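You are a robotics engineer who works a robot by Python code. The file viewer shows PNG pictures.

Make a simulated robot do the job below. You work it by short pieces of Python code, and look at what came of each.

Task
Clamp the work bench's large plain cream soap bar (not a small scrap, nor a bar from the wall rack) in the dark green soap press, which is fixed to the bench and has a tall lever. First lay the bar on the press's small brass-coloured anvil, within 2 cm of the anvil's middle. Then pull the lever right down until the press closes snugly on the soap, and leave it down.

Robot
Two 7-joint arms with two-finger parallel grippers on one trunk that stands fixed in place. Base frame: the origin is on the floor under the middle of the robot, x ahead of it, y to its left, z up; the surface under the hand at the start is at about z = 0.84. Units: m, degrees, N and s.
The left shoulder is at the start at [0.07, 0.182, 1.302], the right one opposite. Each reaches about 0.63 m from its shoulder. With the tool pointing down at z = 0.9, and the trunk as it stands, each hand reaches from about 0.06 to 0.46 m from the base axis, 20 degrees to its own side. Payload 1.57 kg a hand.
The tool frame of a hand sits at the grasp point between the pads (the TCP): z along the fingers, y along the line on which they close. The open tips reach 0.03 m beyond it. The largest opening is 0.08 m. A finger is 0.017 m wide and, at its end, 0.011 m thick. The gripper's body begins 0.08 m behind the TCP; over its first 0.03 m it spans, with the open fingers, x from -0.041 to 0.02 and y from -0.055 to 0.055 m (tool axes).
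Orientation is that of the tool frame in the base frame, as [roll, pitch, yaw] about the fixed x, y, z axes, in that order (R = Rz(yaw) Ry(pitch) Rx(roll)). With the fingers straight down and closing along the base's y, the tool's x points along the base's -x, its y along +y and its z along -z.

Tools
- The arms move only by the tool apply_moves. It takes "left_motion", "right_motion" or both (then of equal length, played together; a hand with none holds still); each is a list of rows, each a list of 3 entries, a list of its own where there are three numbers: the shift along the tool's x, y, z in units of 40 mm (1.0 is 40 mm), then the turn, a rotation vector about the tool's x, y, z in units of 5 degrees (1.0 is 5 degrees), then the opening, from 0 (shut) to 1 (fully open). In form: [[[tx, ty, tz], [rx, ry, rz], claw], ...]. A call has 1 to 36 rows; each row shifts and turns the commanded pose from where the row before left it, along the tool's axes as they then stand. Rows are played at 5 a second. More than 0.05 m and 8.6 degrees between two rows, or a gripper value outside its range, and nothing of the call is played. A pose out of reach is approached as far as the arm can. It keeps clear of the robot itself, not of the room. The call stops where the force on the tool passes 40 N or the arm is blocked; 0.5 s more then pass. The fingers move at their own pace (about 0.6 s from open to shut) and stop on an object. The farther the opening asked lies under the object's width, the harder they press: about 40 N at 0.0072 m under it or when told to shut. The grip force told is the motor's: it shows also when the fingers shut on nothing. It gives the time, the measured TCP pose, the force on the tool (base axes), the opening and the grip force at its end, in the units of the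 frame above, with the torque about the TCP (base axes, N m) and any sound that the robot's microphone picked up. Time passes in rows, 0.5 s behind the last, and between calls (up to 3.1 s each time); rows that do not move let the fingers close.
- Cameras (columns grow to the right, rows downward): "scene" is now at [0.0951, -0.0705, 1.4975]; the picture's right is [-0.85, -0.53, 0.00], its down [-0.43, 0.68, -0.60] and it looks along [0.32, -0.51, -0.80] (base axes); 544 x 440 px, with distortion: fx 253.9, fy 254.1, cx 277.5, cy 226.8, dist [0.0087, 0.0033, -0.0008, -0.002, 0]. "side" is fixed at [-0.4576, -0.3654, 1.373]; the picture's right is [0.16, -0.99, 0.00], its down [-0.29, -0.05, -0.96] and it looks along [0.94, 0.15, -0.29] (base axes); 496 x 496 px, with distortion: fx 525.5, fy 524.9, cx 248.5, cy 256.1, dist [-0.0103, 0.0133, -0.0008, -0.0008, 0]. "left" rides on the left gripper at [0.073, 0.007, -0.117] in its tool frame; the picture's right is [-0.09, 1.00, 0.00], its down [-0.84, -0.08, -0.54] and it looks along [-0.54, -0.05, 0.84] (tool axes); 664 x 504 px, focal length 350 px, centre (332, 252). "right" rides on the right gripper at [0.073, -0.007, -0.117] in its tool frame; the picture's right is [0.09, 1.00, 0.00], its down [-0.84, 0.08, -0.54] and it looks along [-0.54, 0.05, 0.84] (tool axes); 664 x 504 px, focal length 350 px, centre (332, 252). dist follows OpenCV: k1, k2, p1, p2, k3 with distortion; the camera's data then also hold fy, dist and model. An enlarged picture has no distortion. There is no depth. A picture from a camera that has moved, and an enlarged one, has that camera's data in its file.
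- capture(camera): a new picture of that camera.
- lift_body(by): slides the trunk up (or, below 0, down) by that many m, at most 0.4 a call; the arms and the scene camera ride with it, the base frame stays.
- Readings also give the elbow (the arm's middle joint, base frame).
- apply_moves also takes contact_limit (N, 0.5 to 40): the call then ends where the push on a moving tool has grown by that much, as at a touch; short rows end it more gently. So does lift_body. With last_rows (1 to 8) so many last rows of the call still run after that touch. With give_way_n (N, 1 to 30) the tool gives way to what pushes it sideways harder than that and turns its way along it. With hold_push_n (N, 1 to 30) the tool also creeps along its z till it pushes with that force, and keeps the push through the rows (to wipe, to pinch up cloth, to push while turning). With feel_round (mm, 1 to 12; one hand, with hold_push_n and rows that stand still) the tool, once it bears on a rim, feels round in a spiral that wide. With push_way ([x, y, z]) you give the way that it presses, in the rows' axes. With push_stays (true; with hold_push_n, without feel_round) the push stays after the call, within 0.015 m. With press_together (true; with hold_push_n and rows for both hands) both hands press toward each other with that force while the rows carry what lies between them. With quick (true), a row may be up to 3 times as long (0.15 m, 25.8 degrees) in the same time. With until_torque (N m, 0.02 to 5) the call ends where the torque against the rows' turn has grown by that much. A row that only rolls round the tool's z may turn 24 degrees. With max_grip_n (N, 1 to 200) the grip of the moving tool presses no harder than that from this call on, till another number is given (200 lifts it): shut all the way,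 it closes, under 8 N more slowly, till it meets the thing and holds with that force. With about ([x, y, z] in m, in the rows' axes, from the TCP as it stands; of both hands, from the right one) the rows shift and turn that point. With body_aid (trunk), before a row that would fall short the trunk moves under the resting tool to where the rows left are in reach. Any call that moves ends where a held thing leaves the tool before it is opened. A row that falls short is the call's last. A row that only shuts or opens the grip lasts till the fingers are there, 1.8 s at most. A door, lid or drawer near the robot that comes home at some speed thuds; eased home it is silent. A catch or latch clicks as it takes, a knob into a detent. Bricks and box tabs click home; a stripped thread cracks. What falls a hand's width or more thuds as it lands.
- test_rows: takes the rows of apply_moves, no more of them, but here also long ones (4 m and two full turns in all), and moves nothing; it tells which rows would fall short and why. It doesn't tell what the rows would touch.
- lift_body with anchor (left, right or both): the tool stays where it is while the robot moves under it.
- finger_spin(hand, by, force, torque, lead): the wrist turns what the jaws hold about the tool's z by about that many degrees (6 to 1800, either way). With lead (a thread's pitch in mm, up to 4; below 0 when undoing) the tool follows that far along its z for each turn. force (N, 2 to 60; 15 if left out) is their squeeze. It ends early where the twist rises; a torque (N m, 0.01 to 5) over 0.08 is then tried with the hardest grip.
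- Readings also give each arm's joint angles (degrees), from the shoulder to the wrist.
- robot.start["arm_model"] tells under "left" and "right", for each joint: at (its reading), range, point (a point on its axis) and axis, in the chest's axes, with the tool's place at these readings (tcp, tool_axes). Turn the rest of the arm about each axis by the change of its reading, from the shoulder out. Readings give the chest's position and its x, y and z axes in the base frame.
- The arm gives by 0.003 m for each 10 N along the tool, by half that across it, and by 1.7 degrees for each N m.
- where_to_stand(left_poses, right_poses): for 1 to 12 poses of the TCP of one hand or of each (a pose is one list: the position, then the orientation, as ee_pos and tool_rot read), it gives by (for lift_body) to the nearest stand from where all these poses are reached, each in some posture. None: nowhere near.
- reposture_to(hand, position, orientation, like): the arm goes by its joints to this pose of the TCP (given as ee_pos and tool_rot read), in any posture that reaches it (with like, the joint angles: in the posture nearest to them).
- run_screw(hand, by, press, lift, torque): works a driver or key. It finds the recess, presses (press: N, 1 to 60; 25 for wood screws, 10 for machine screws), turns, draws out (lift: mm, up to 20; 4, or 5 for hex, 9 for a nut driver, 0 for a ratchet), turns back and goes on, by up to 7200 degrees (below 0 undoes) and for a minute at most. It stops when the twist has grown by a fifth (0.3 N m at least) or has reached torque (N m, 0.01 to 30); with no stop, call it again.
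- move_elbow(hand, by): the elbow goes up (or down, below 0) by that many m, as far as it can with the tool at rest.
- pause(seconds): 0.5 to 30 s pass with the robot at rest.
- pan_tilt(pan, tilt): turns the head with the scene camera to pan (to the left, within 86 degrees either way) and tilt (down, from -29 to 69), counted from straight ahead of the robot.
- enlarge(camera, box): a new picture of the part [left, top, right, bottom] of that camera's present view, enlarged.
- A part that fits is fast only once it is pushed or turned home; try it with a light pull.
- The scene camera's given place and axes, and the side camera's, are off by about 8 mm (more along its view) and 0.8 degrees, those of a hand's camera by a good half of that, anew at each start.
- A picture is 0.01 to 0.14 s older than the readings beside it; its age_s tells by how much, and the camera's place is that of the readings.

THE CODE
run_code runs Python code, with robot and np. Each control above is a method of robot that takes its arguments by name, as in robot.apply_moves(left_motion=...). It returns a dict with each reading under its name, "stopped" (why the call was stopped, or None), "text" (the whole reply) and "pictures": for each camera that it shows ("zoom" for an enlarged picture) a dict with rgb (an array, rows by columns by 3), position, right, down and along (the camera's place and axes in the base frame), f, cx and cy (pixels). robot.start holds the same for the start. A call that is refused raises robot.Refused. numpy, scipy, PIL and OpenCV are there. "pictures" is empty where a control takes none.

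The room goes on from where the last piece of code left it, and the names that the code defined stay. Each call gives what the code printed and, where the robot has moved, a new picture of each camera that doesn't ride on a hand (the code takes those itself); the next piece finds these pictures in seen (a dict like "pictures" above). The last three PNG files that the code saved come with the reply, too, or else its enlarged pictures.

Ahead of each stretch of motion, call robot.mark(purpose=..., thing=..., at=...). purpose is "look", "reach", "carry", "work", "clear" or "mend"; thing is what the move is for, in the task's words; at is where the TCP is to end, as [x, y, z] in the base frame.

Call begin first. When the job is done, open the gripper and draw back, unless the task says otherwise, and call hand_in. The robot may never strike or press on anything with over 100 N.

Request:
begin()

```text
The code runs in /workdir/runs/start0.
clock: 0.0
left_ee_pos: [0.2796, -0.0083, 1.3749]
left_tool_rot: [-179.9, 0.0, -180.0]
left_force: [0.2, 0.0, 0.3]
left_wrist_torque: [0.0, -0.01, 0.0]
left_finger_gap: 0.08
left_gripper_force: 0.0
left_joint angles: [148.2, -3.5, -99.2, 52.1, -34.3, 114.3, -116.4]
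left_elbow: [0.1842, 0.1445, 1.4839]
right_ee_pos: [0.2255, -0.2425, 1.2857]
right_tool_rot: [179.9, -0.2, 180.0]
right_force: [0.0, -0.4, 0.7]
right_wrist_torque: [0.01, 0.01, 0.0]
right_finger_gap: 0.0798
right_gripper_force: 0.2
right_joint angles: [12.5, 129.2, 23.9, 118.5, -37.7, 98.6, -143.0]
right_elbow: [0.0587, -0.3482, 1.4493]
trunk travel left (down, up): [-0.94, 0.0]
chest position: [0.0024, -0.0032, 1.3019]
chest axes: [[1.0, -0.0002, -0.0014], [0.0002, 1.0, 0.0015], [0.0014, -0.0015, 1.0]]
head pan, tilt: [-57.8, 52.8]
at 0 s; pictures: scene, side
```

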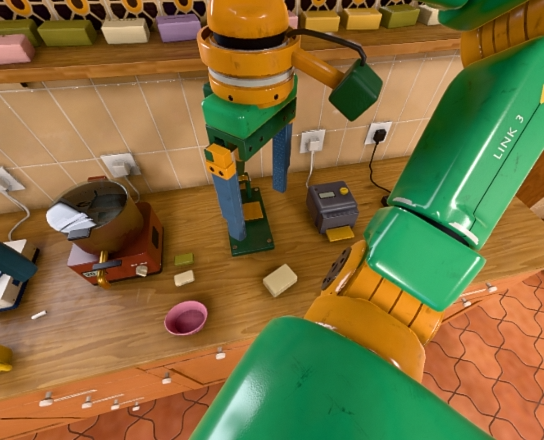

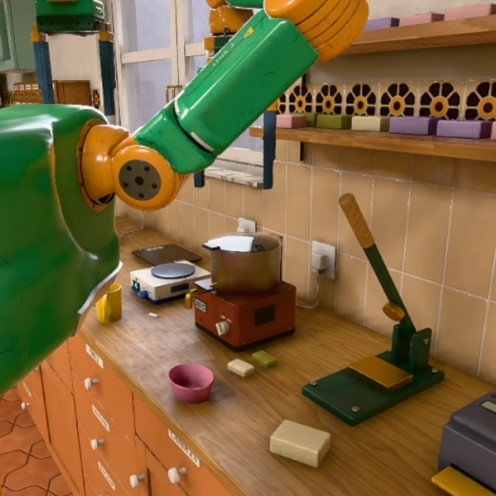

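```python
from PIL import Image
import json
print(robot.start.keys())
print(robot.start['arm_model'])
def save(p,name): Image.fromarray(np.asarray(p['rgb']).astype(np.uint8)).save(name)
S0=robot.start['pictures']
for k,v in S0.items(): print(k,{a:b for a,b in v.items() if a!='rgb'})
r=robot.capture(camera='right'); pr=r['pictures']; print(pr.keys()); R0=pr['right']; save(R0,'r0.png'); print({a:b for a,b in R0.items() if a!='rgb'})
z=robot.enlarge(camera='side',box=[250,180,470,480]); Z1=z['pictures']['zoom']; save(Z1,'z1.png'); print({a:b for a,b in Z1.items() if a!='rgb'},Z1['rgb'].shape)
z=robot.enlarge(camera='scene',box=[190,160,340,310]); Z2=z['pictures']['zoom']; save(Z2,'z2.png'); print({a:b for a,b in Z2.items() if a!='rgb'},Z2['rgb'].shape)
```

```text
dict_keys(['stopped', 'text', 'clock', 'left_ee_pos', 'left_tool_rot', 'left_force', 'left_wrist_torque', 'left_finger_gap', 'left_gripper_force', 'left_joint angles', 'left_elbow', 'right_ee_pos', 'right_tool_rot', 'right_force', 'right_wrist_torque', 'right_finger_gap', 'right_gripper_force', 'right_joint angles', 'right_elbow', 'trunk travel left (down, up)', 'chest position', 'chest axes', 'head pan, tilt', 'pictures', 'arm_model'])
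{'left': {'at': [148.2, -3.52, -99.19, 52.11, -34.27, 114.28, -116.44], 'range': [[-66.0, 170.0], [-23.0, 147.0], [-147.0, 147.0], [2.0, 144.0], [-164.0, 164.0], [-115.0, 115.0], [-172.0, 172.0]], 'point': [[0.0681, 0.1318, -0.0003], [0.0681, 0.184, -0.0004], [0.1025, 0.1801, 0.0553], [0.1851, 0.1488, 0.1821], [0.219, 0.1087, 0.2257], [0.2744, -0.0029, 0.2827], [0.2746, -0.0031, 0.2277]], 'axis': [[0.0, -1.0, 0.0015], [-0.8506, 0.0008, 0.5258], [-0.5248, 0.0601, -0.8491], [0.8448, 0.1586, -0.5109], [-0.4044, 0.8147, -0.4157], [0.8954, 0.4452, 0.0015], [-0.0035, 0.0037, 1.0]], 'slides': [False, False, False, False, False, False, False], 'tcp': [0.2752, -0.0037, 0.0727], 'tool_axes': [[-1.0, 0.0, -0.0035], [0.0, 1.0, -0.0037], [0.0035, -0.0037, -1.0]]}, 'right': {'at': [12.46, 129.16, 23.88, 118.48, -37.7, 98.55, -143.04], 'range': [[-66.0, 170.0], [-23.0, 147.0], [-147.0, 147.0], [2.0, 144.0], [-164.0, 164.0], [-115.0, 115.0], [-172.0, 172.0]], 'point': [[0.0681, -0.1278, 0.0001], [0.0681, -0.1801, 0.0002], [0.0592, -0.2308, 0.0406], [0.0566, -0.3435, 0.1464], [0.1137, -0.3176, 0.1735], [0.222, -0.2361, 0.1939], [0.2221, -0.2361, 0.1389]], 'axis': [[0.0, -1.0, 0.0015], [-0.9761, -0.0003, -0.2171], [-0.1371, -0.7744, 0.6176], [-0.5491, 0.5784, 0.6033], [0.7901, 0.5947, 0.1489], [-0.6012, 0.7991, -0.0017], [0.0012, -0.0013, -1.0]], 'slides': [False, False, False, False, False, False, False], 'tcp': [0.2223, -0.2363, -0.0161], 'tool_axes': [[-1.0, 0.0002, -0.0012], [0.0002, 1.0, -0.0013], [0.0012, -0.0013, -1.0]]}}
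scene {'position': array([ 0.0951, -0.0705,  1.4975]), 'right': array([-8.459e-01, -5.334e-01,  4.000e-04]), 'down': array([-0.4259,  0.675 , -0.6024]), 'along': array([ 0.321 , -0.5097, -0.7982]), 'f': 253.9, 'cx': 277.5, 'cy': 226.8, 'fy': 254.1, 'dist': array([ 0.0087,  0.0033, -0.0008, -0.002 ,  0.    ]), 'model': 'radial', 'age_s': 0.061}
right {'position': array([ 0.1527, -0.2467,  1.4017]), 'right': array([-0.0933,  0.9956,  0.0015]), 'down': array([0.8374, 0.0777, 0.541 ]), 'along': array([ 0.5385,  0.0518, -0.841 ]), 'f': 350.2, 'cx': 332.0, 'cy': 252.0, 'age_s': 0.068}
left {'position': array([ 0.2057, -0.0027,  1.4921]), 'right': array([ 9.260e-02,  9.957e-01, -7.000e-04]), 'down': array([ 0.836 , -0.0774,  0.5432]), 'along': array([ 0.5408, -0.0509, -0.8396]), 'f': 350.2, 'cx': 332.0, 'cy': 252.0, 'age_s': 0.093}
side {'position': array([-0.4576, -0.3654,  1.373 ]), 'right': array([ 0.1587, -0.9873,  0.    ]), 'down': array([-0.2886, -0.0464, -0.9563]), 'along': array([ 0.9442,  0.1518, -0.2923]), 'f': 525.5, 'cx': 248.5, 'cy': 256.1, 'fy': 524.9, 'dist': array([-0.0103,  0.0133, -0.0008, -0.0008,  0.    ]), 'model': 'radial', 'age_s': 0.093}
dict_keys(['right'])
{'position': array([ 0.1527, -0.2467,  1.4017]), 'right': array([-0.0933,  0.9956,  0.0015]), 'down': array([0.8374, 0.0777, 0.541 ]), 'along': array([ 0.5385,  0.0518, -0.841 ]), 'f': 350.2, 'cx': 332.0, 'cy': 252.0, 'age_s': 0.068}
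{'position': array([-0.4576, -0.3654,  1.373 ]), 'right': array([ 0.1587, -0.9873,  0.    ]), 'down': array([-0.2886, -0.0464, -0.9563]), 'along': array([ 0.9442,  0.1518, -0.2923]), 'f': 865.0, 'cx': 70.4, 'cy': 125.3, 'age_s': 0.093} (496, 496, 3)
{'position': array([ 0.0951, -0.0705,  1.4975]), 'right': array([-8.459e-01, -5.334e-01,  4.000e-04]), 'down': array([-0.4259,  0.675 , -0.6024]), 'along': array([ 0.321 , -0.5097, -0.7982]), 'f': 748.3, 'cx': 308.1, 'cy': 196.5, 'age_s': 0.061} (442, 544, 3)
at 0 s; pictures: r0.png, z1.png, z2.png
```

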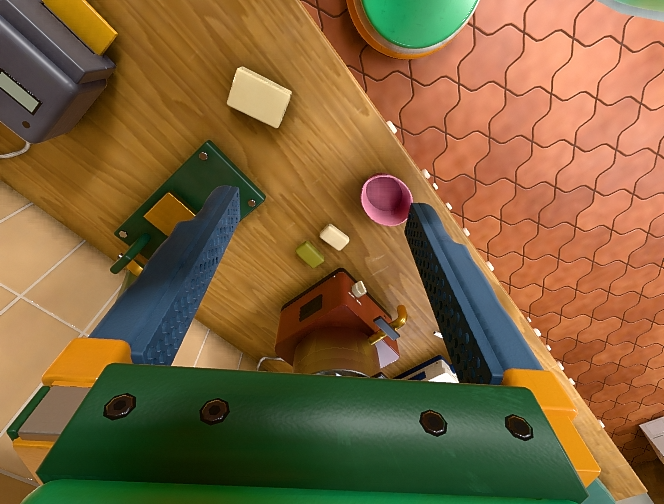

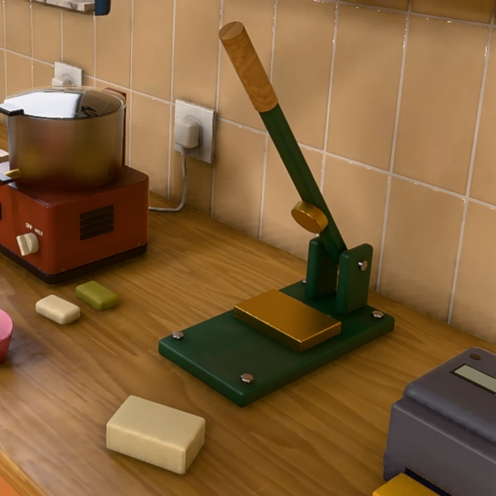

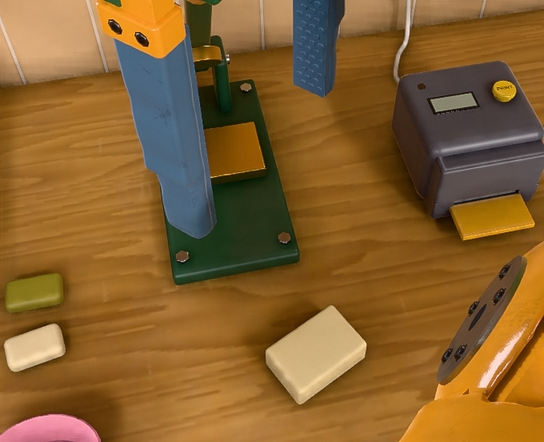

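```python
def zoom(cam,box,name,up=2):
    z=robot.enlarge(camera=cam,box=box)['pictures']['zoom']
    im=Image.fromarray(np.asarray(z['rgb']).astype(np.uint8))
    im=im.resize((im.width*up,im.height*up),Image.LANCZOS); im.save(name)
    z=dict(z); z['rgb']=np.array(im); z['f']*=up; z['cx']=(z['cx']+.5)*up-.5; z['cy']=(z['cy']+.5)*up-.5
    print(name,im.size,z['f'],z['cx'],z['cy'])
    return z
A=zoom('side',[290,290,460,460],'a.png')
B=zoom('right',[95,125,285,295],'b.png')
C=zoom('scene',[210,170,310,270],'c.png')
```

```text
a.png (992, 992) 3050.0 -240.3 -196.9
b.png (1328, 1008) 2076.6 1506.5 753.5
c.png (1088, 884) 2245.0 698.3 501.9
at 0 s; pictures: a.png, b.png, c.png
```

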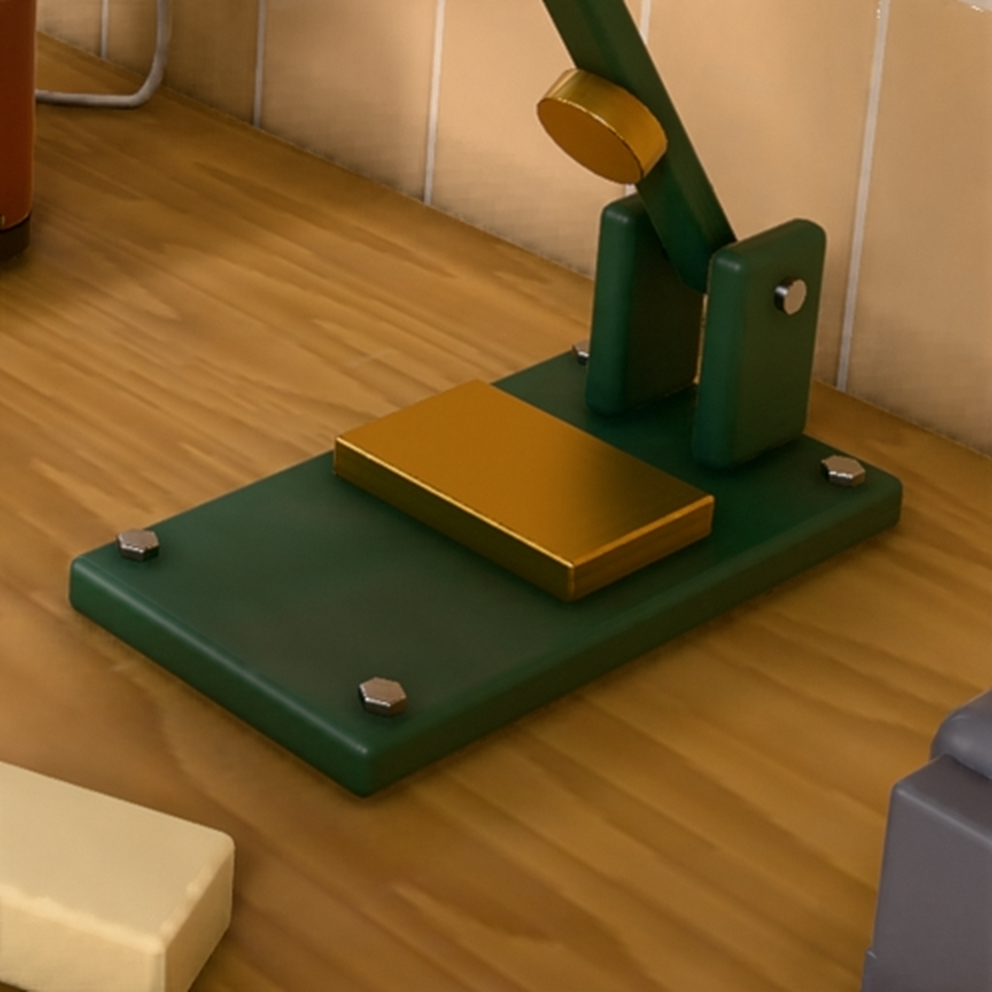

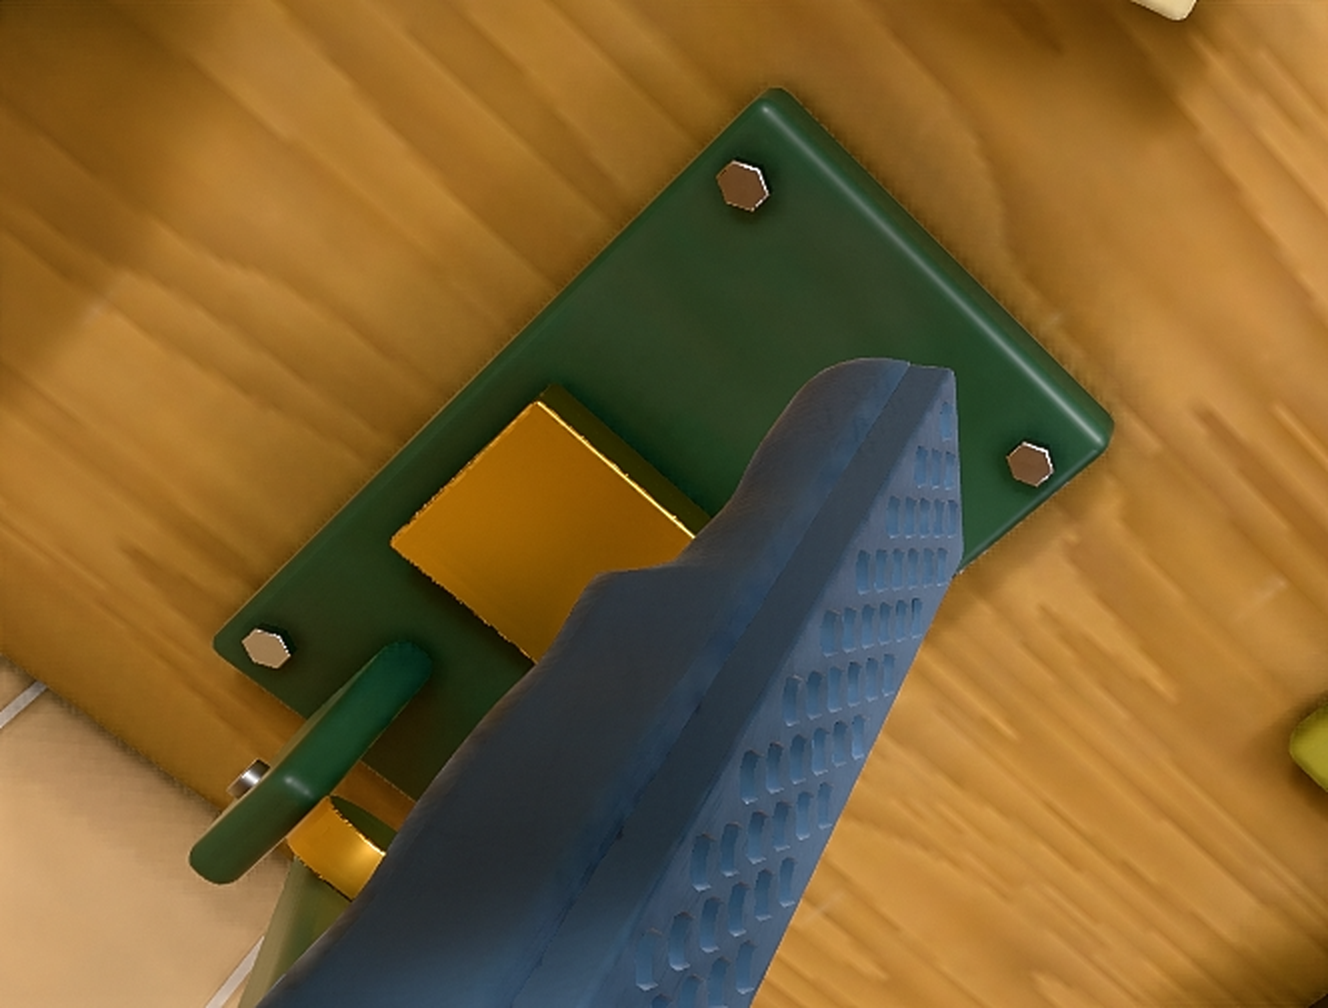

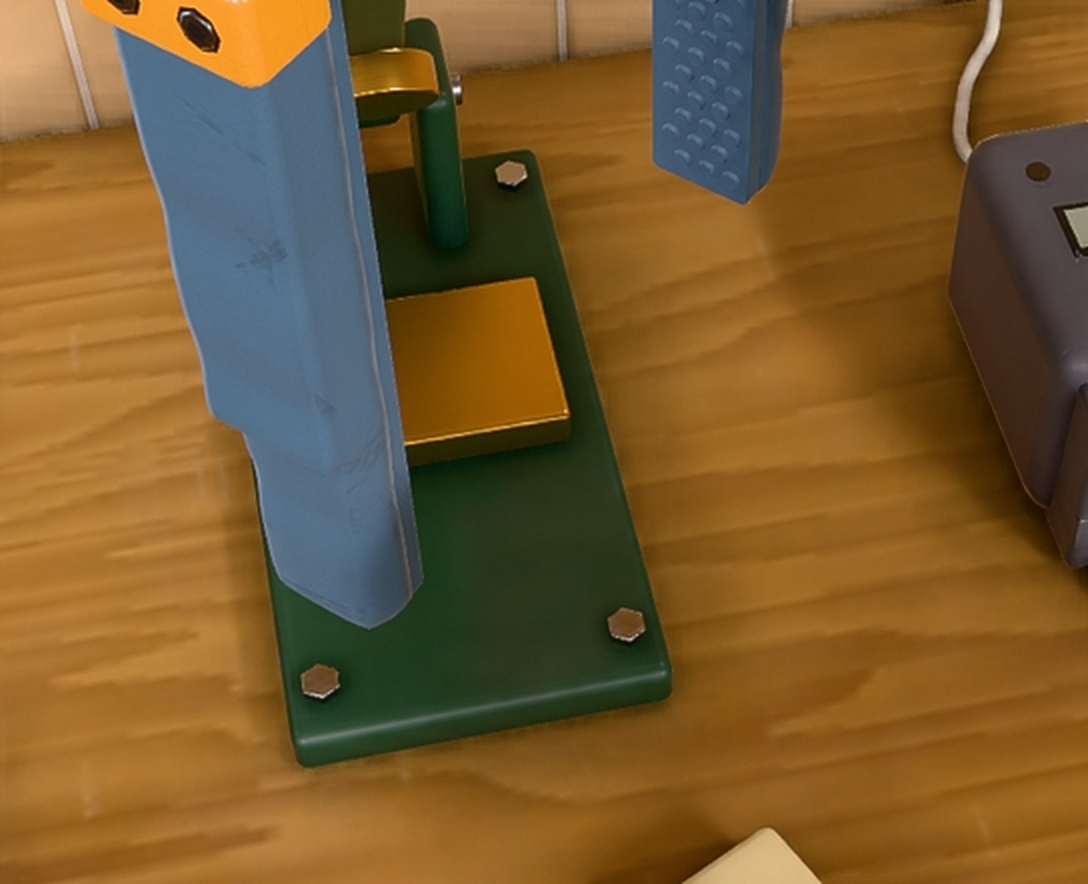

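```python
D=zoom('side',[255,395,345,485],'d.png')
E=zoom('right',[205,55,315,139],'e.png')
F=zoom('scene',[235,245,326,318],'f.png')
```

```text
d.png (992, 992) 5751.4 -69.5 -1523.9
e.png (1328, 1008) 4202.8 1528.5 2364.5
f.png (1088, 884) 3036.4 507.7 -211.5
at 0 s; pictures: d.png, e.png, f.png
```

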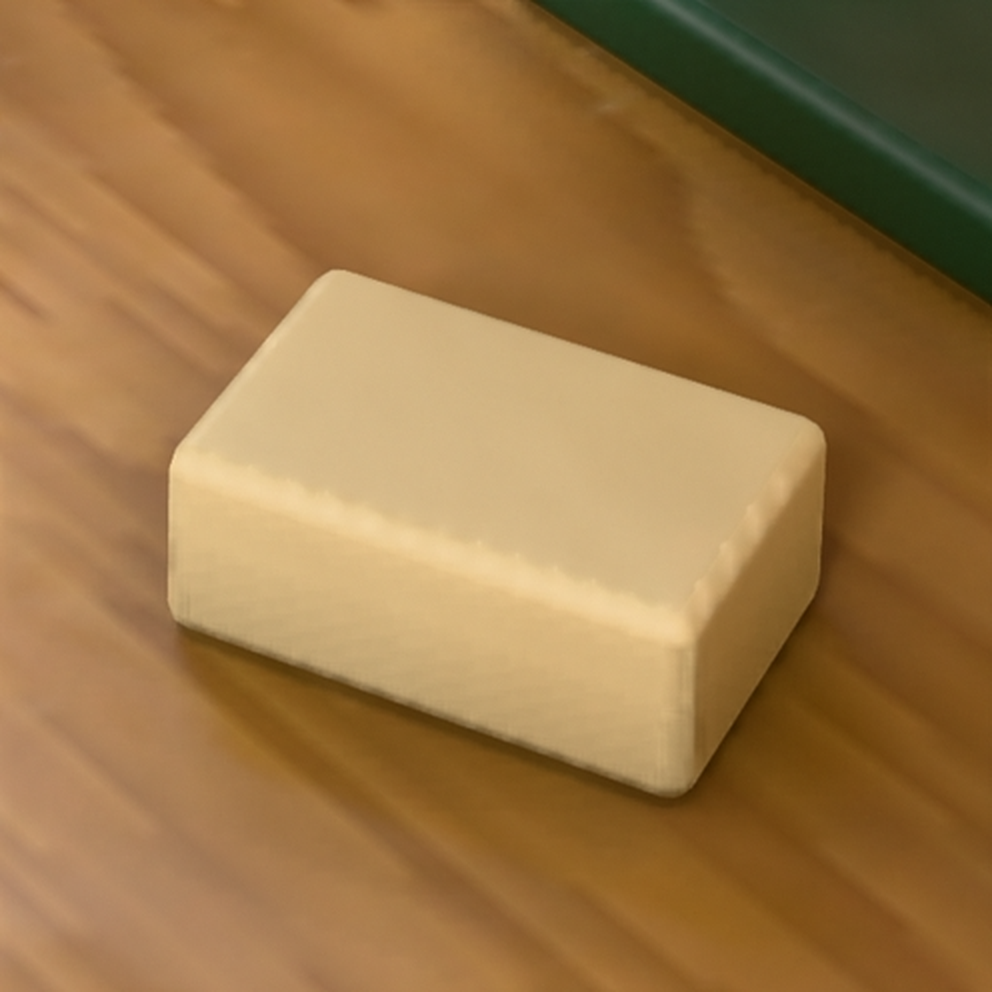

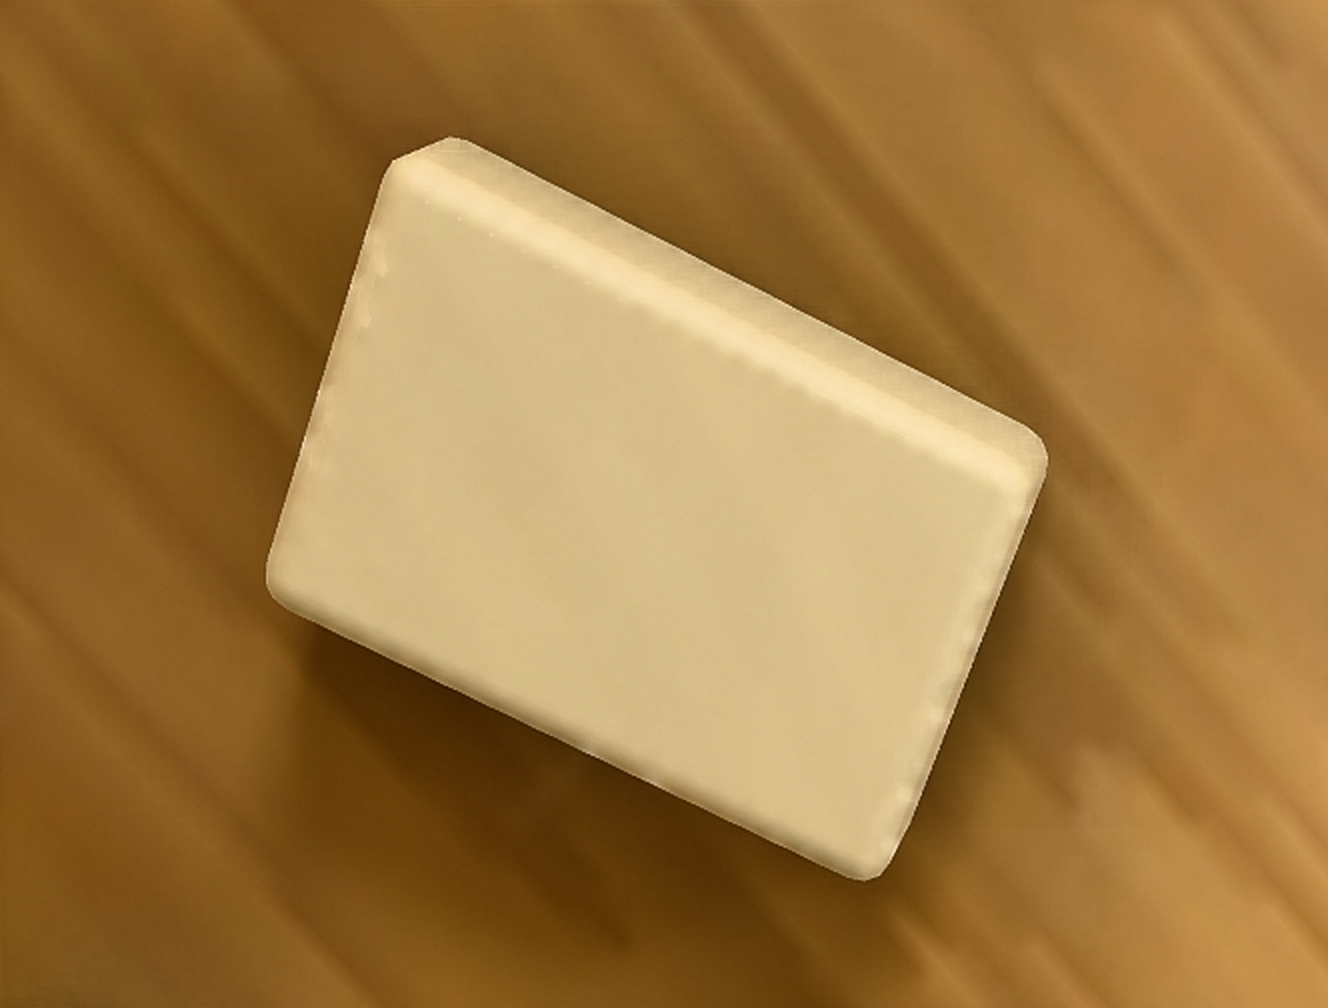

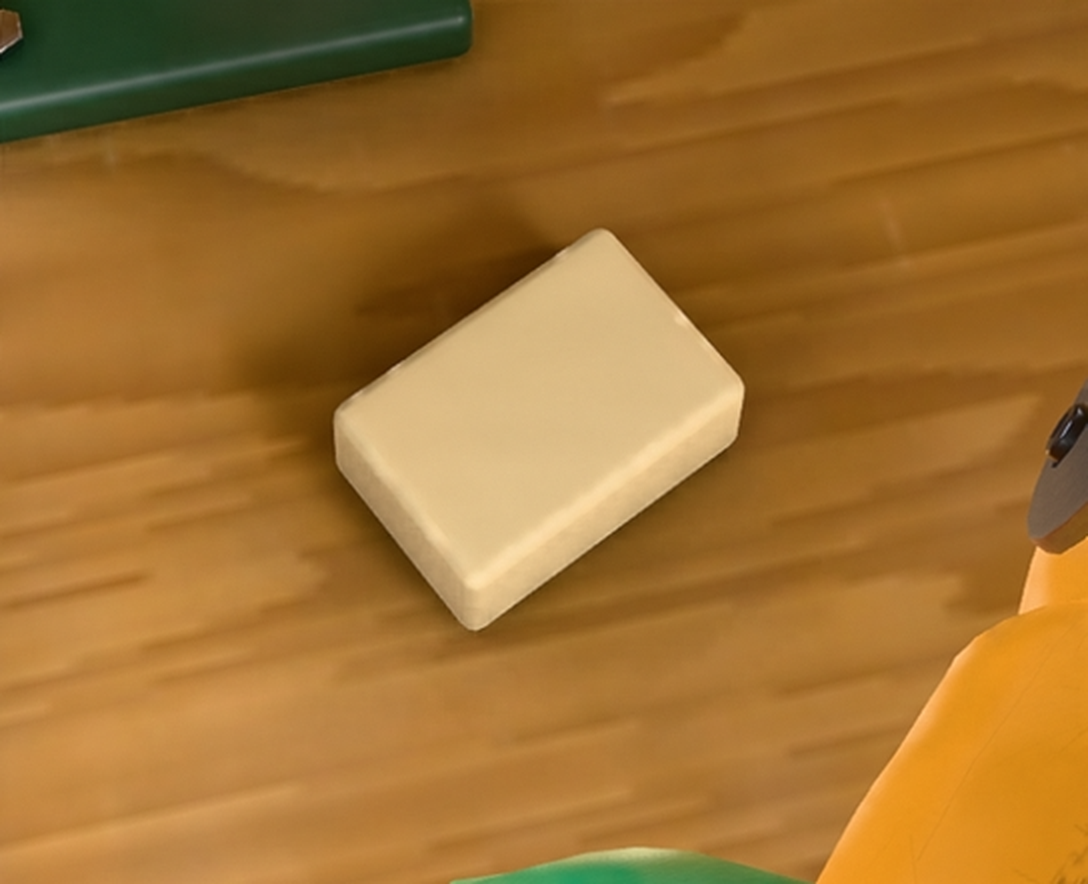

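```python
G=zoom('side',[310,180,460,350],'g.png')
L0=robot.capture(camera='left')['pictures']['left']; save(L0,'l0.png')
```

```text
g.png (992, 992) 3057.4 -299.7 443.9
at 0 s; pictures: g.png, l0.png
```

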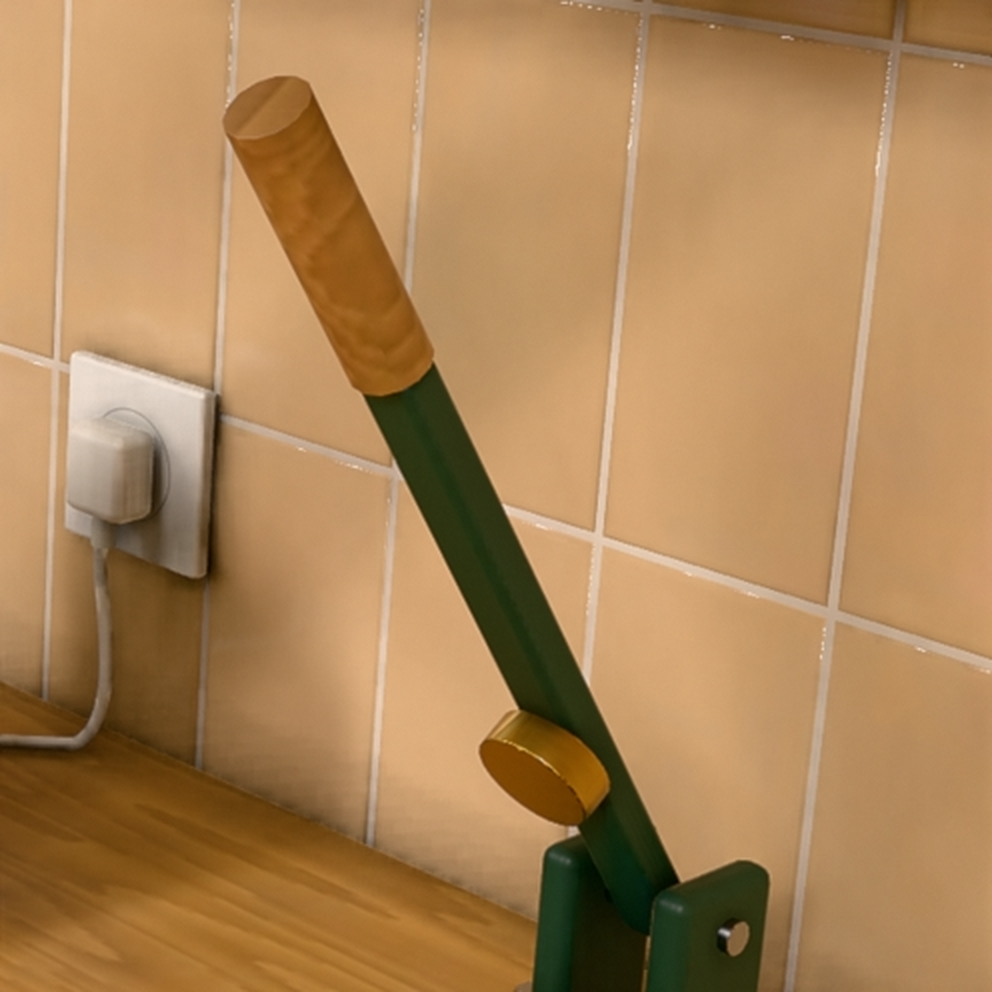

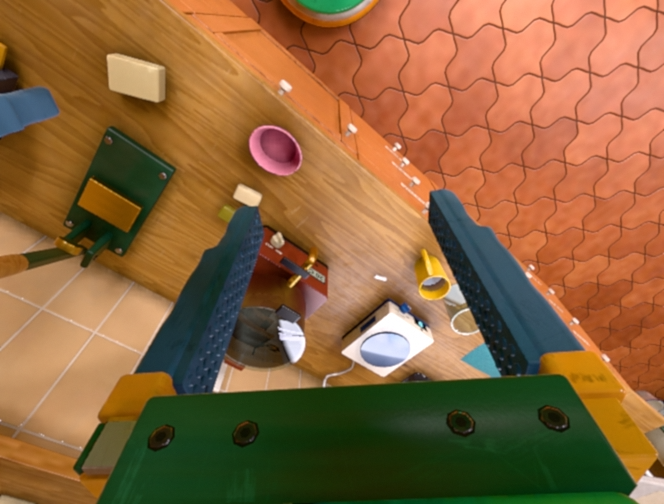

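```python
H=zoom('left',[0,115,200,285],'h.png')
I=zoom('left',[85,35,190,115],'i.png')
```

```text
h.png (1328, 1008) 2076.6 1969.1 812.9
i.png (1328, 1008) 4413.0 3115.3 2734.7
at 0 s; pictures: h.png, i.png
```

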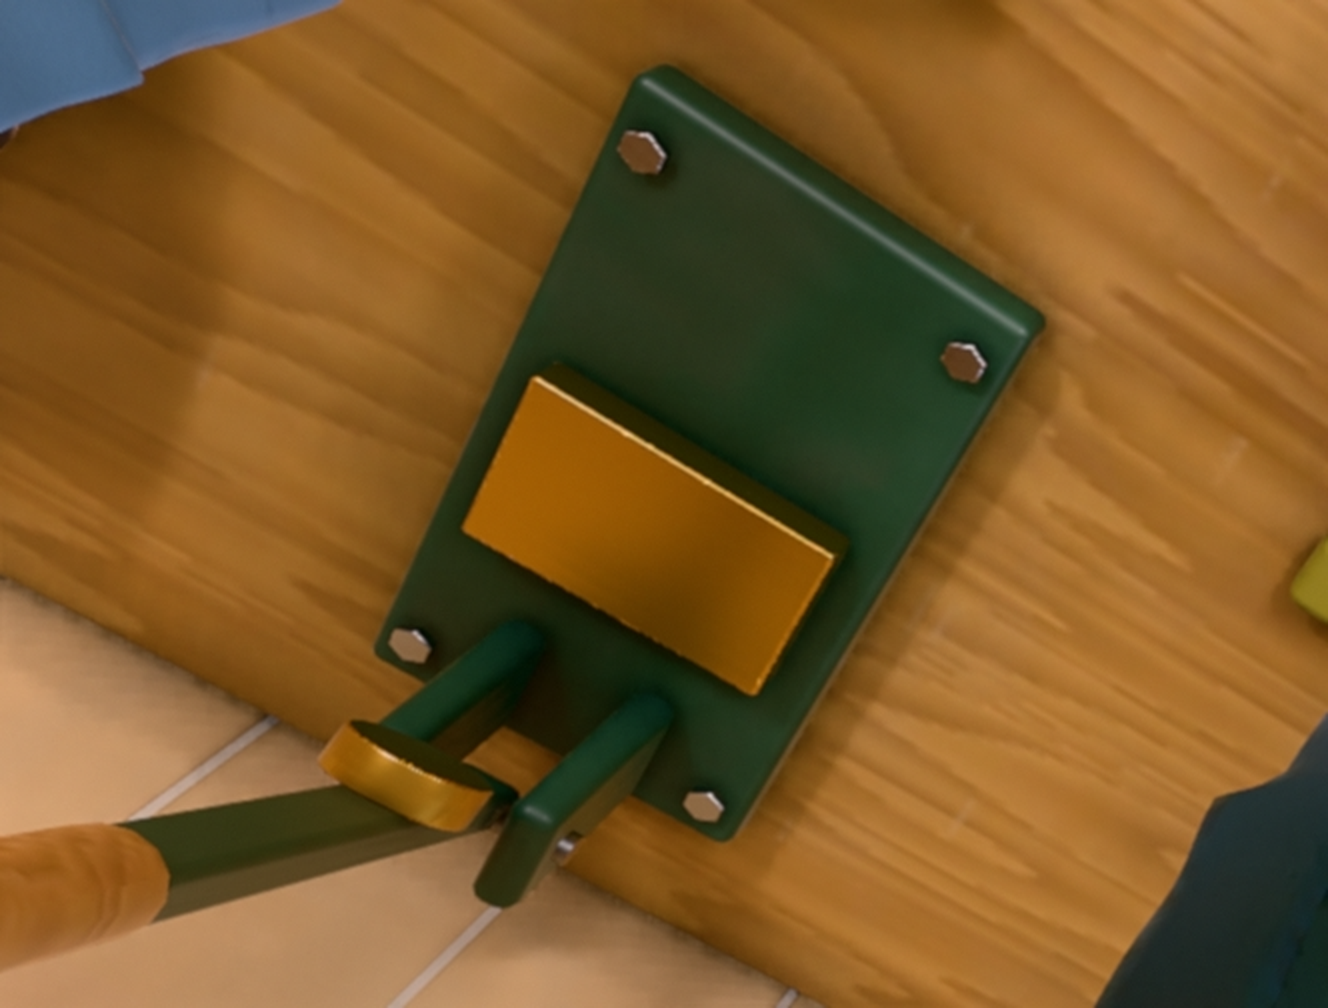

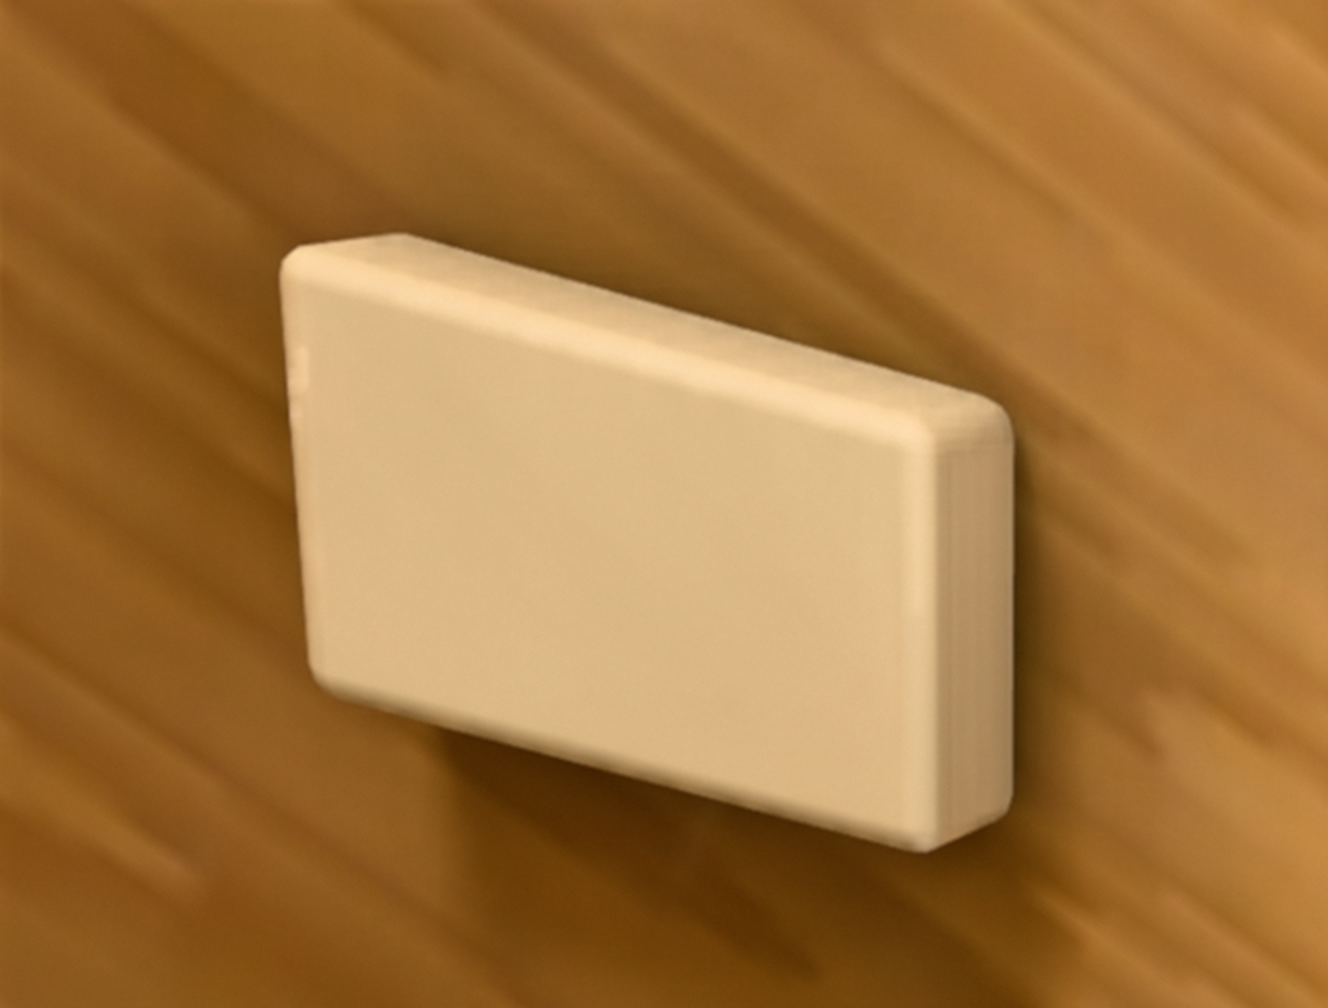

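```python
from scipy.spatial.transform import Rotation as Rot
from scipy.optimize import least_squares
np.set_printoptions(precision=4,suppress=True,linewidth=160)
def camR(c):
    M=np.array([c['right'],c['down'],c['along']]).T
    u,s,vt=np.linalg.svd(M); return u@vt
def proj(c,P,d=np.zeros(6)):
    Rm=Rot.from_rotvec(d[3:]).as_matrix()@camR(c)
    q=(np.asarray(P)-c['position']-d[:3])@Rm
    return np.stack([c['cx']+c['f']*q[...,0]/q[...,2],c['cy']+c['f']*q[...,1]/q[...,2]],-1)
def ray(c,uv,d=np.zeros(6)):
    Rm=Rot.from_rotvec(d[3:]).as_matrix()@camR(c)
    v=Rm@np.array([(uv[0]-c['cx'])/c['f'],(uv[1]-c['cy'])/c['f'],1]); return c['position']+d[:3],v/np.linalg.norm(v)
def tri(rs):
    M=np.zeros((3,3));b=np.zeros(3)
    for o,v in rs:
        Q=np.eye(3)-np.outer(v,v);M+=Q;b+=Q@o
    return np.linalg.solve(M,b)
ims={'A':(A,'side'),'B':(B,'right'),'C':(C,'scene'),'D':(D,'side'),'E':(E,'right'),'F':(F,'scene'),'G':(G,'side'),'H':(H,'left'),'I':(I,'left')}
obs={
'b1':{'A':(383,692),'B':(742,185),'C':(626,623),'H':(641,151)},
'b2':{'A':(138,541),'B':(1030,464),'C':(320,680),'H':(963,362)},
'b3':{'A':(843,467),'B':(266,648),'C':(511,173),'H':(409,644)},
'a1':{'A':(571,565),'B':(538,402),'C':(569,415),'H':(536,378)},
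'a2':{'A':(335,439),'H':(833,557)},
'a3':{'A':(713,497),'B':(391,543),'C':(534,278),'H':(462,529)},
'a4':{'A':(477,379),'H':(755,695)},
's1':{'D':(690,632),'E':(392,158),'F':(748,388),'I':(279,252)},
's2':{'D':(168,462),'E':(1037,478),'F':(473,587),'I':(935,430)},
's3':{'D':(333,264),'E':(876,890),'F':(331,410),'I':(932,857)},
's4':{'D':(830,424),'E':(260,595),'F':(604,223),'I':(311,690)},
}
def bundle(obs,ims,flat=()):
    cams=sorted({ims[i][1] for o in obs.values() for i in o}); names=list(obs)
    P0=np.array([tri([ray(ims[i][0],uv) for i,uv in obs[n].items()]) for n in names])
    def res(x):
        d={c:x[6*k:6*k+6] for k,c in enumerate(cams)}; P=x[6*len(cams):].reshape(-1,3); r=[]
        for c in cams:
            s=1 if c[:4] in('side','scen') else .55
            r+=list(d[c][:3]/(.005*s))+list(d[c][3:]/(np.radians(.5)*s))
        for n,p in zip(names,P):
            for i,uv in obs[n].items():
                r+=list((proj(ims[i][0],p,d[ims[i][1]])-uv)/ims[i][0]['f']/.0008)
        for g in flat:
            zz=np.array([P[names.index(n),2] for n in g]); r+=list((zz-zz.mean())/.0003)
        return np.array(r)
    s=least_squares(res,np.r_[np.zeros(6*len(cams)),P0.ravel()])
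    d={c:s.x[6*k:6*k+6] for k,c in enumerate(cams)}; P=dict(zip(names,s.x[6*len(cams):].reshape(-1,3)))
    print('cost',s.cost)
    for c in cams: print(c,d[c][:3],np.degrees(d[c][3:]))
    for n,p0 in zip(names,P0): print(n,P[n],p0)
    return d,P
dc,P=bundle(obs,ims,[('b1','b2','b3'),('a1','a2','a3','a4'),('s1','s2','s3','s4')])
def ang(v): return np.degrees(np.arctan2(v[1],v[0]))
for a,b in [('s1','s2'),('s4','s3'),('s1','s4'),('s2','s3'),('a1','a2'),('a3','a4'),('a1','a3'),('a2','a4'),('b1','b2'),('b1','b3')]:
    v=P[b]-P[a]; print(a,b,np.linalg.norm(v),ang(v))
soap=np.mean([P[k] for k in('s1','s2','s3','s4')],0); anv=np.mean([P[k] for k in('a1','a2','a3','a4')],0); print(soap,anv)
```

```text
cost 10.769073240504637
left [-0.001  -0.0003  0.0019] [-0.2461 -0.2171 -0.0881]
right [-0.0003  0.0019  0.0003] [0.2586 0.0138 0.1842]
scene [ 0.005  -0.0022 -0.0049] [-0.1995  0.3811 -0.3699]
side [-0.0008 -0.003  -0.0022] [ 0.1266  0.276  -0.251 ]
b1 [ 0.3437 -0.4281  0.8519] [ 0.3425 -0.4233  0.8591]
b2 [ 0.4184 -0.3538  0.8519] [ 0.4164 -0.3494  0.859 ]
b3 [ 0.5014 -0.5861  0.8519] [ 0.4981 -0.5786  0.8604]
a1 [ 0.4076 -0.4876  0.8614] [ 0.4054 -0.4817  0.8694]
a2 [ 0.4778 -0.4169  0.8614] [ 0.473  -0.4082  0.8702]
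a3 [ 0.4562 -0.5368  0.8615] [ 0.4533 -0.53    0.8701]
a4 [ 0.5275 -0.466   0.8614] [ 0.522  -0.4569  0.8701]
s1 [ 0.2126 -0.3672  0.8559] [ 0.2126 -0.3634  0.8619]
s2 [ 0.2399 -0.2922  0.8558] [ 0.2398 -0.2893  0.8609]
s3 [ 0.2898 -0.311   0.8559] [ 0.2892 -0.3077  0.862 ]
s4 [ 0.2619 -0.3856  0.8559] [ 0.2616 -0.3816  0.8623]
s1 s2 0.0797144615717666 69.99966889369138
s4 s3 0.07966188119671137 69.53157171406961
s1 s4 0.05266918915582145 -20.543790248655874
s2 s3 0.05332062723874652 -20.596438257917573
a1 a2 0.09958942367316412 45.15748122510213
a3 a4 0.10040725820500057 44.79336491252802
a1 a3 0.0692145708886305 -45.32480431442093
a2 a4 0.06985059655693666 -44.651273252690736
b1 b2 0.10542619788480798 44.85298706148842
b1 b3 0.22318069695295875 -45.041045208834085
[ 0.2511 -0.339   0.8559] [ 0.4673 -0.4768  0.8614]
at 0 s; pictures: none, as the robot has not moved
```

```python
U=np.array([1,-1,0])/2**.5; N=np.array([1,1,0])/2**.5; Zv=np.array([0,0,1.])
def onpl(i,uv,n,p0):
    o,v=ray(ims[i][0],uv,dc[ims[i][1]]); return o+v*((p0-o)@n)/(v@n)
def pf(p): q=p-anv; return np.array([q@U,q@N,p[2]])
pin=tri([ray(ims[i][0],uv,dc[ims[i][1]]) for i,uv in {'A':(794,296),'C':(461,89),'B':(240,778)}.items()]); print('pin',pin,pf(pin))
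for nm,i,uv in [('tip','G',(268,107)),('hbot','G',(393,368)),('die face','G',(531,781)),('die lo','G',(570,825)),('die hi','G',(490,738)),('hbot H','H',(130,872))]:
    p=onpl(i,uv,N,anv); q=pf(p); dq=q-pf(pin); print(nm,p,q,np.hypot(dq[0],dq[2]),np.degrees(np.arctan2(dq[2],-dq[0])))
print('hbot tri',pf(tri([ray(G,(393,368),dc['side']),ray(H,(130,872),dc['left'])])))
# heights
o=A['position']
def vert(i,uv,p):
    n=(p-ims[i][0]['position'])*[1,1,0]; n/=np.linalg.norm(n); return onpl(i,uv,n,p)
print('soap bottom',vert('D',(686,806),P['s1']),'anvil bottom',vert('A',(571,602),P['a1']))
for k in ('b1','b2','b3'): print(k,pf(P[k]))
c=tri([ray(A,(366,757),dc['side']),ray(B,(766,98),dc['right']),ray(C,(671,668),dc['scene'])]); print(c,pf(c),vert('A',(366,800),c))
print('handle dia',90/G['f']*((onpl('G',(268,107),N,anv)-G['position'])@G['along']))
print(pf(soap))
for nm,uv in [('printer',(113,68)),('tray',(117,33)),('bowl',(386,200))]:
    o,v=ray(R0,uv,dc['right'])
    for z in(.85,.9): p=o+v*(z-o[2])/v[2]; print(nm,p,pf(p))
```

```text
pin [ 0.5068 -0.5656  0.911 ] [ 0.0908 -0.0348  0.911 ]
tip [ 0.3844 -0.3939  1.2099] [-0.1173  0.      1.2099] 0.36411623184049 55.15951618672614
hbot [ 0.4256 -0.4352  1.1255] [-0.0589  0.      1.1255] 0.2615626023824962 55.103117953720094
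die face [ 0.4821 -0.4916  0.9735] [0.0209 0.     0.9735] 0.09370343332297185 41.828893043398146
die lo [ 0.4977 -0.5073  0.9521] [0.0431 0.     0.9521] 0.06294320745521999 40.72679562480927
die hi [ 0.4663 -0.4759  0.994 ] [-0.0013  0.      0.994 ] 0.12398016281034994 42.04011779197633
hbot H [ 0.4296 -0.4391  1.1143] [-0.0533  0.      1.1143] 0.24916937542190876 54.671118759322866
hbot tri [-0.0596  0.0016  1.1229]
soap bottom [ 0.2126 -0.3675  0.8277] anvil bottom [ 0.4075 -0.4884  0.8486]
b1 [-0.1218 -0.053   0.8519]
b2 [-0.1216  0.0524  0.8519]
b3 [ 0.1013 -0.0531  0.8519]
[ 0.3228 -0.4232  0.8441] [-0.1401 -0.0643  0.8441] [ 0.3227 -0.4237  0.8289]
handle dia 0.024677945176320285
[-0.2503 -0.0554  0.8559]
printer [ 0.23   -0.5411  0.85  ] [-0.1223 -0.2133  0.85  ]
printer [ 0.2229 -0.5143  0.9   ] [-0.1463 -0.1993  0.9   ]
tray [ 0.1869 -0.5259  0.85  ] [-0.1636 -0.233   0.85  ]
tray [ 0.1837 -0.5005  0.9   ] [-0.1838 -0.2172  0.9   ]
bowl [ 0.3917 -0.1254  0.85  ] [-0.302   0.1951  0.85  ]
bowl [ 0.37   -0.1362  0.9   ] [-0.3096  0.1721  0.9   ]
at 0 s; pictures: none, as the robot has not moved
```

```python
from scipy.spatial.transform import Slerp
def toolR(head,pitch):
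    h=np.array([np.cos(np.radians(head)),np.sin(np.radians(head)),0]); p=np.radians(pitch)
    z=h*np.cos(p)-Zv*np.sin(p); y=np.cross(Zv,h); return np.array([np.cross(y,z),y,z]).T
def eul(Rm): return list(Rot.from_matrix(Rm).as_euler('xyz',degrees=True))
def pose(r): return np.array(r['right_ee_pos']),Rot.from_euler('xyz',r['right_tool_rot'],degrees=True).as_matrix()
def rows_from(p,Rm,path):
    rows=[]
    for q,Q,g in path:
        rows.append([[float(a) for a in Rm.T@(q-p)/.04],[float(a) for a in Rot.from_matrix(Rm.T@Q).as_rotvec(degrees=True)/5],float(g)]); p,Rm=q,Q
    return rows
piv=anv+U*.091; piv[2]=.911
def lev(a,r): return piv+r*(-U*np.cos(np.radians(a))+Zv*np.sin(np.radians(a)))
Rg=toolR(-110.4,50); Rp=toolR(-45,50)
hg=Rg[:,2]*[1,1,0]; hg/=np.linalg.norm(hg)
pg=soap-hg*.012+Zv*.005; pp=anv-U*.012+Zv*.033
poses=[list(pg-Rg[:,2]*.09)+eul(Rg),list(pg)+eul(Rg),list(pp)+eul(Rp),list(lev(55,.335))+eul(toolR(-45,80)),list(lev(28,.335))+eul(toolR(-45,53)),list(lev(0,.335))+eul(toolR(-45,25))]
poses=[[float(a) for a in p] for p in poses]
print(robot.where_to_stand(right_poses=poses)['text'])
am=robot.start['arm_model']['right']
def fk(q,zc):
    Rm=np.eye(3);t=np.zeros(3);pts=[]
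    for k in range(7):
        a=np.array(am['axis'][k]);a/=np.linalg.norm(a);p=np.array(am['point'][k]);pts.append(Rm@p+t)
        Rk=Rot.from_rotvec(a*np.radians(q[k]-am['at'][k])).as_matrix(); t=t+Rm@(p-Rk@p); Rm=Rm@Rk
    c=np.array([.0024,-.0032,zc]); return Rm@am['tcp']+t+c,Rm@np.array(am['tool_axes']).T,np.array(pts)+c
rg=np.array(am['range'])
def ik(p,Q,zc,q0):
    def f(q):
        a,b,_=fk(q,zc); return np.r_[(a-p)*1000,Rot.from_matrix(b.T@Q).as_rotvec(degrees=True)*3,(q-q0)*.01]
    s=least_squares(f,np.clip(q0,rg[:,0]+1.1,rg[:,1]-1.1),bounds=(rg[:,0]+1,rg[:,1]-1)); return s.x,np.abs(s.fun[:6]).max()
for zc in (1.24,1.22,1.2):
    q=np.array(am['at']); print(zc)
    for p in poses:
        q,e=ik(np.array(p[:3]),Rot.from_euler('xyz',p[3:],degrees=True).as_matrix(),zc,q); print(q.round(0),round(e,1),fk(q,zc)[2][3])
# shelf and bench edge
for uv in [(310,20),(450,215)]:
    o,v=ray(R0,uv,dc['right']); print('edge',pf(o+v*(.83-o[2])/v[2]))
print('shelf bar',pf(tri([ray(S0['scene'],(125,28),dc['scene']),ray(S0['side'],(370,121),dc['side'])])))
```

```text
by: None
1.24
[-65. 146.  24. 119. -92.  65.   3.] 32.0 [ 0.2478 -0.2978  1.3008]
[ -65.  146.    3.  117. -104.   43.    5.] 52.0 [ 0.2446 -0.3043  1.2972]
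[ -65.  131.   -0.   84. -146.   17.  -45.] 53.5 [ 0.2107 -0.3472  1.2813]
[ -40.  128.   43.   58.  -71.   94. -140.] 0.0 [ 0.1761 -0.3467  1.3419]
[ -51.   95.   48.  143. -126.   94.  -78.] 1.5 [ 0.1073 -0.3995  1.2515]
[ -65.  144.   -0.  140. -163.   75.   -6.] 64.3 [ 0.2407 -0.3106  1.2953]
1.22
[-65. 146.  28. 118. -90.  71.   3.] 24.7 [ 0.2482 -0.2967  1.2817]
[ -65.  146.    6.  118. -102.   48.    4.] 39.1 [ 0.2451 -0.3034  1.2775]
[ -65.  133.   -0.   82. -141.   17.  -48.] 40.1 [ 0.2152 -0.3427  1.2634]
[ -40.  131.   44.   52.  -69.   97. -143.] 0.0 [ 0.1815 -0.3381  1.3293]
[ -45.   95.   50.  143. -120.   97.  -81.] 1.1 [ 0.1059 -0.3994  1.2354]
[ -65.  146.    1.  143. -162.   80.   -5.] 56.3 [ 0.2442 -0.3051  1.2769]
1.2
[-65. 146.  32. 118. -88.  77.   2.] 17.6 [ 0.2486 -0.2956  1.2627]
[ -65.  146.    9.  118. -100.   53.    4.] 28.8 [ 0.2457 -0.3024  1.2579]
[ -65.  135.   -0.   81. -135.   17.  -52.] 27.4 [ 0.2198 -0.3378  1.2455]
[ -40.  135.   44.   44.  -68.  101. -147.] 0.0 [ 0.1893 -0.3269  1.3162]
[ -36.   95.   47.  143. -115.   99.  -82.] 0.0 [ 0.1047 -0.3991  1.2216]
[ -65.  146.    3.  143. -159.   83.   -6.] 49.2 [ 0.2446 -0.3043  1.2571]
edge [-0.371  -0.0813  0.83  ]
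edge [-0.3719  0.3032  0.83  ]
shelf bar [0.1393 0.1835 1.3179]
at 0 s; pictures: scene, side
```

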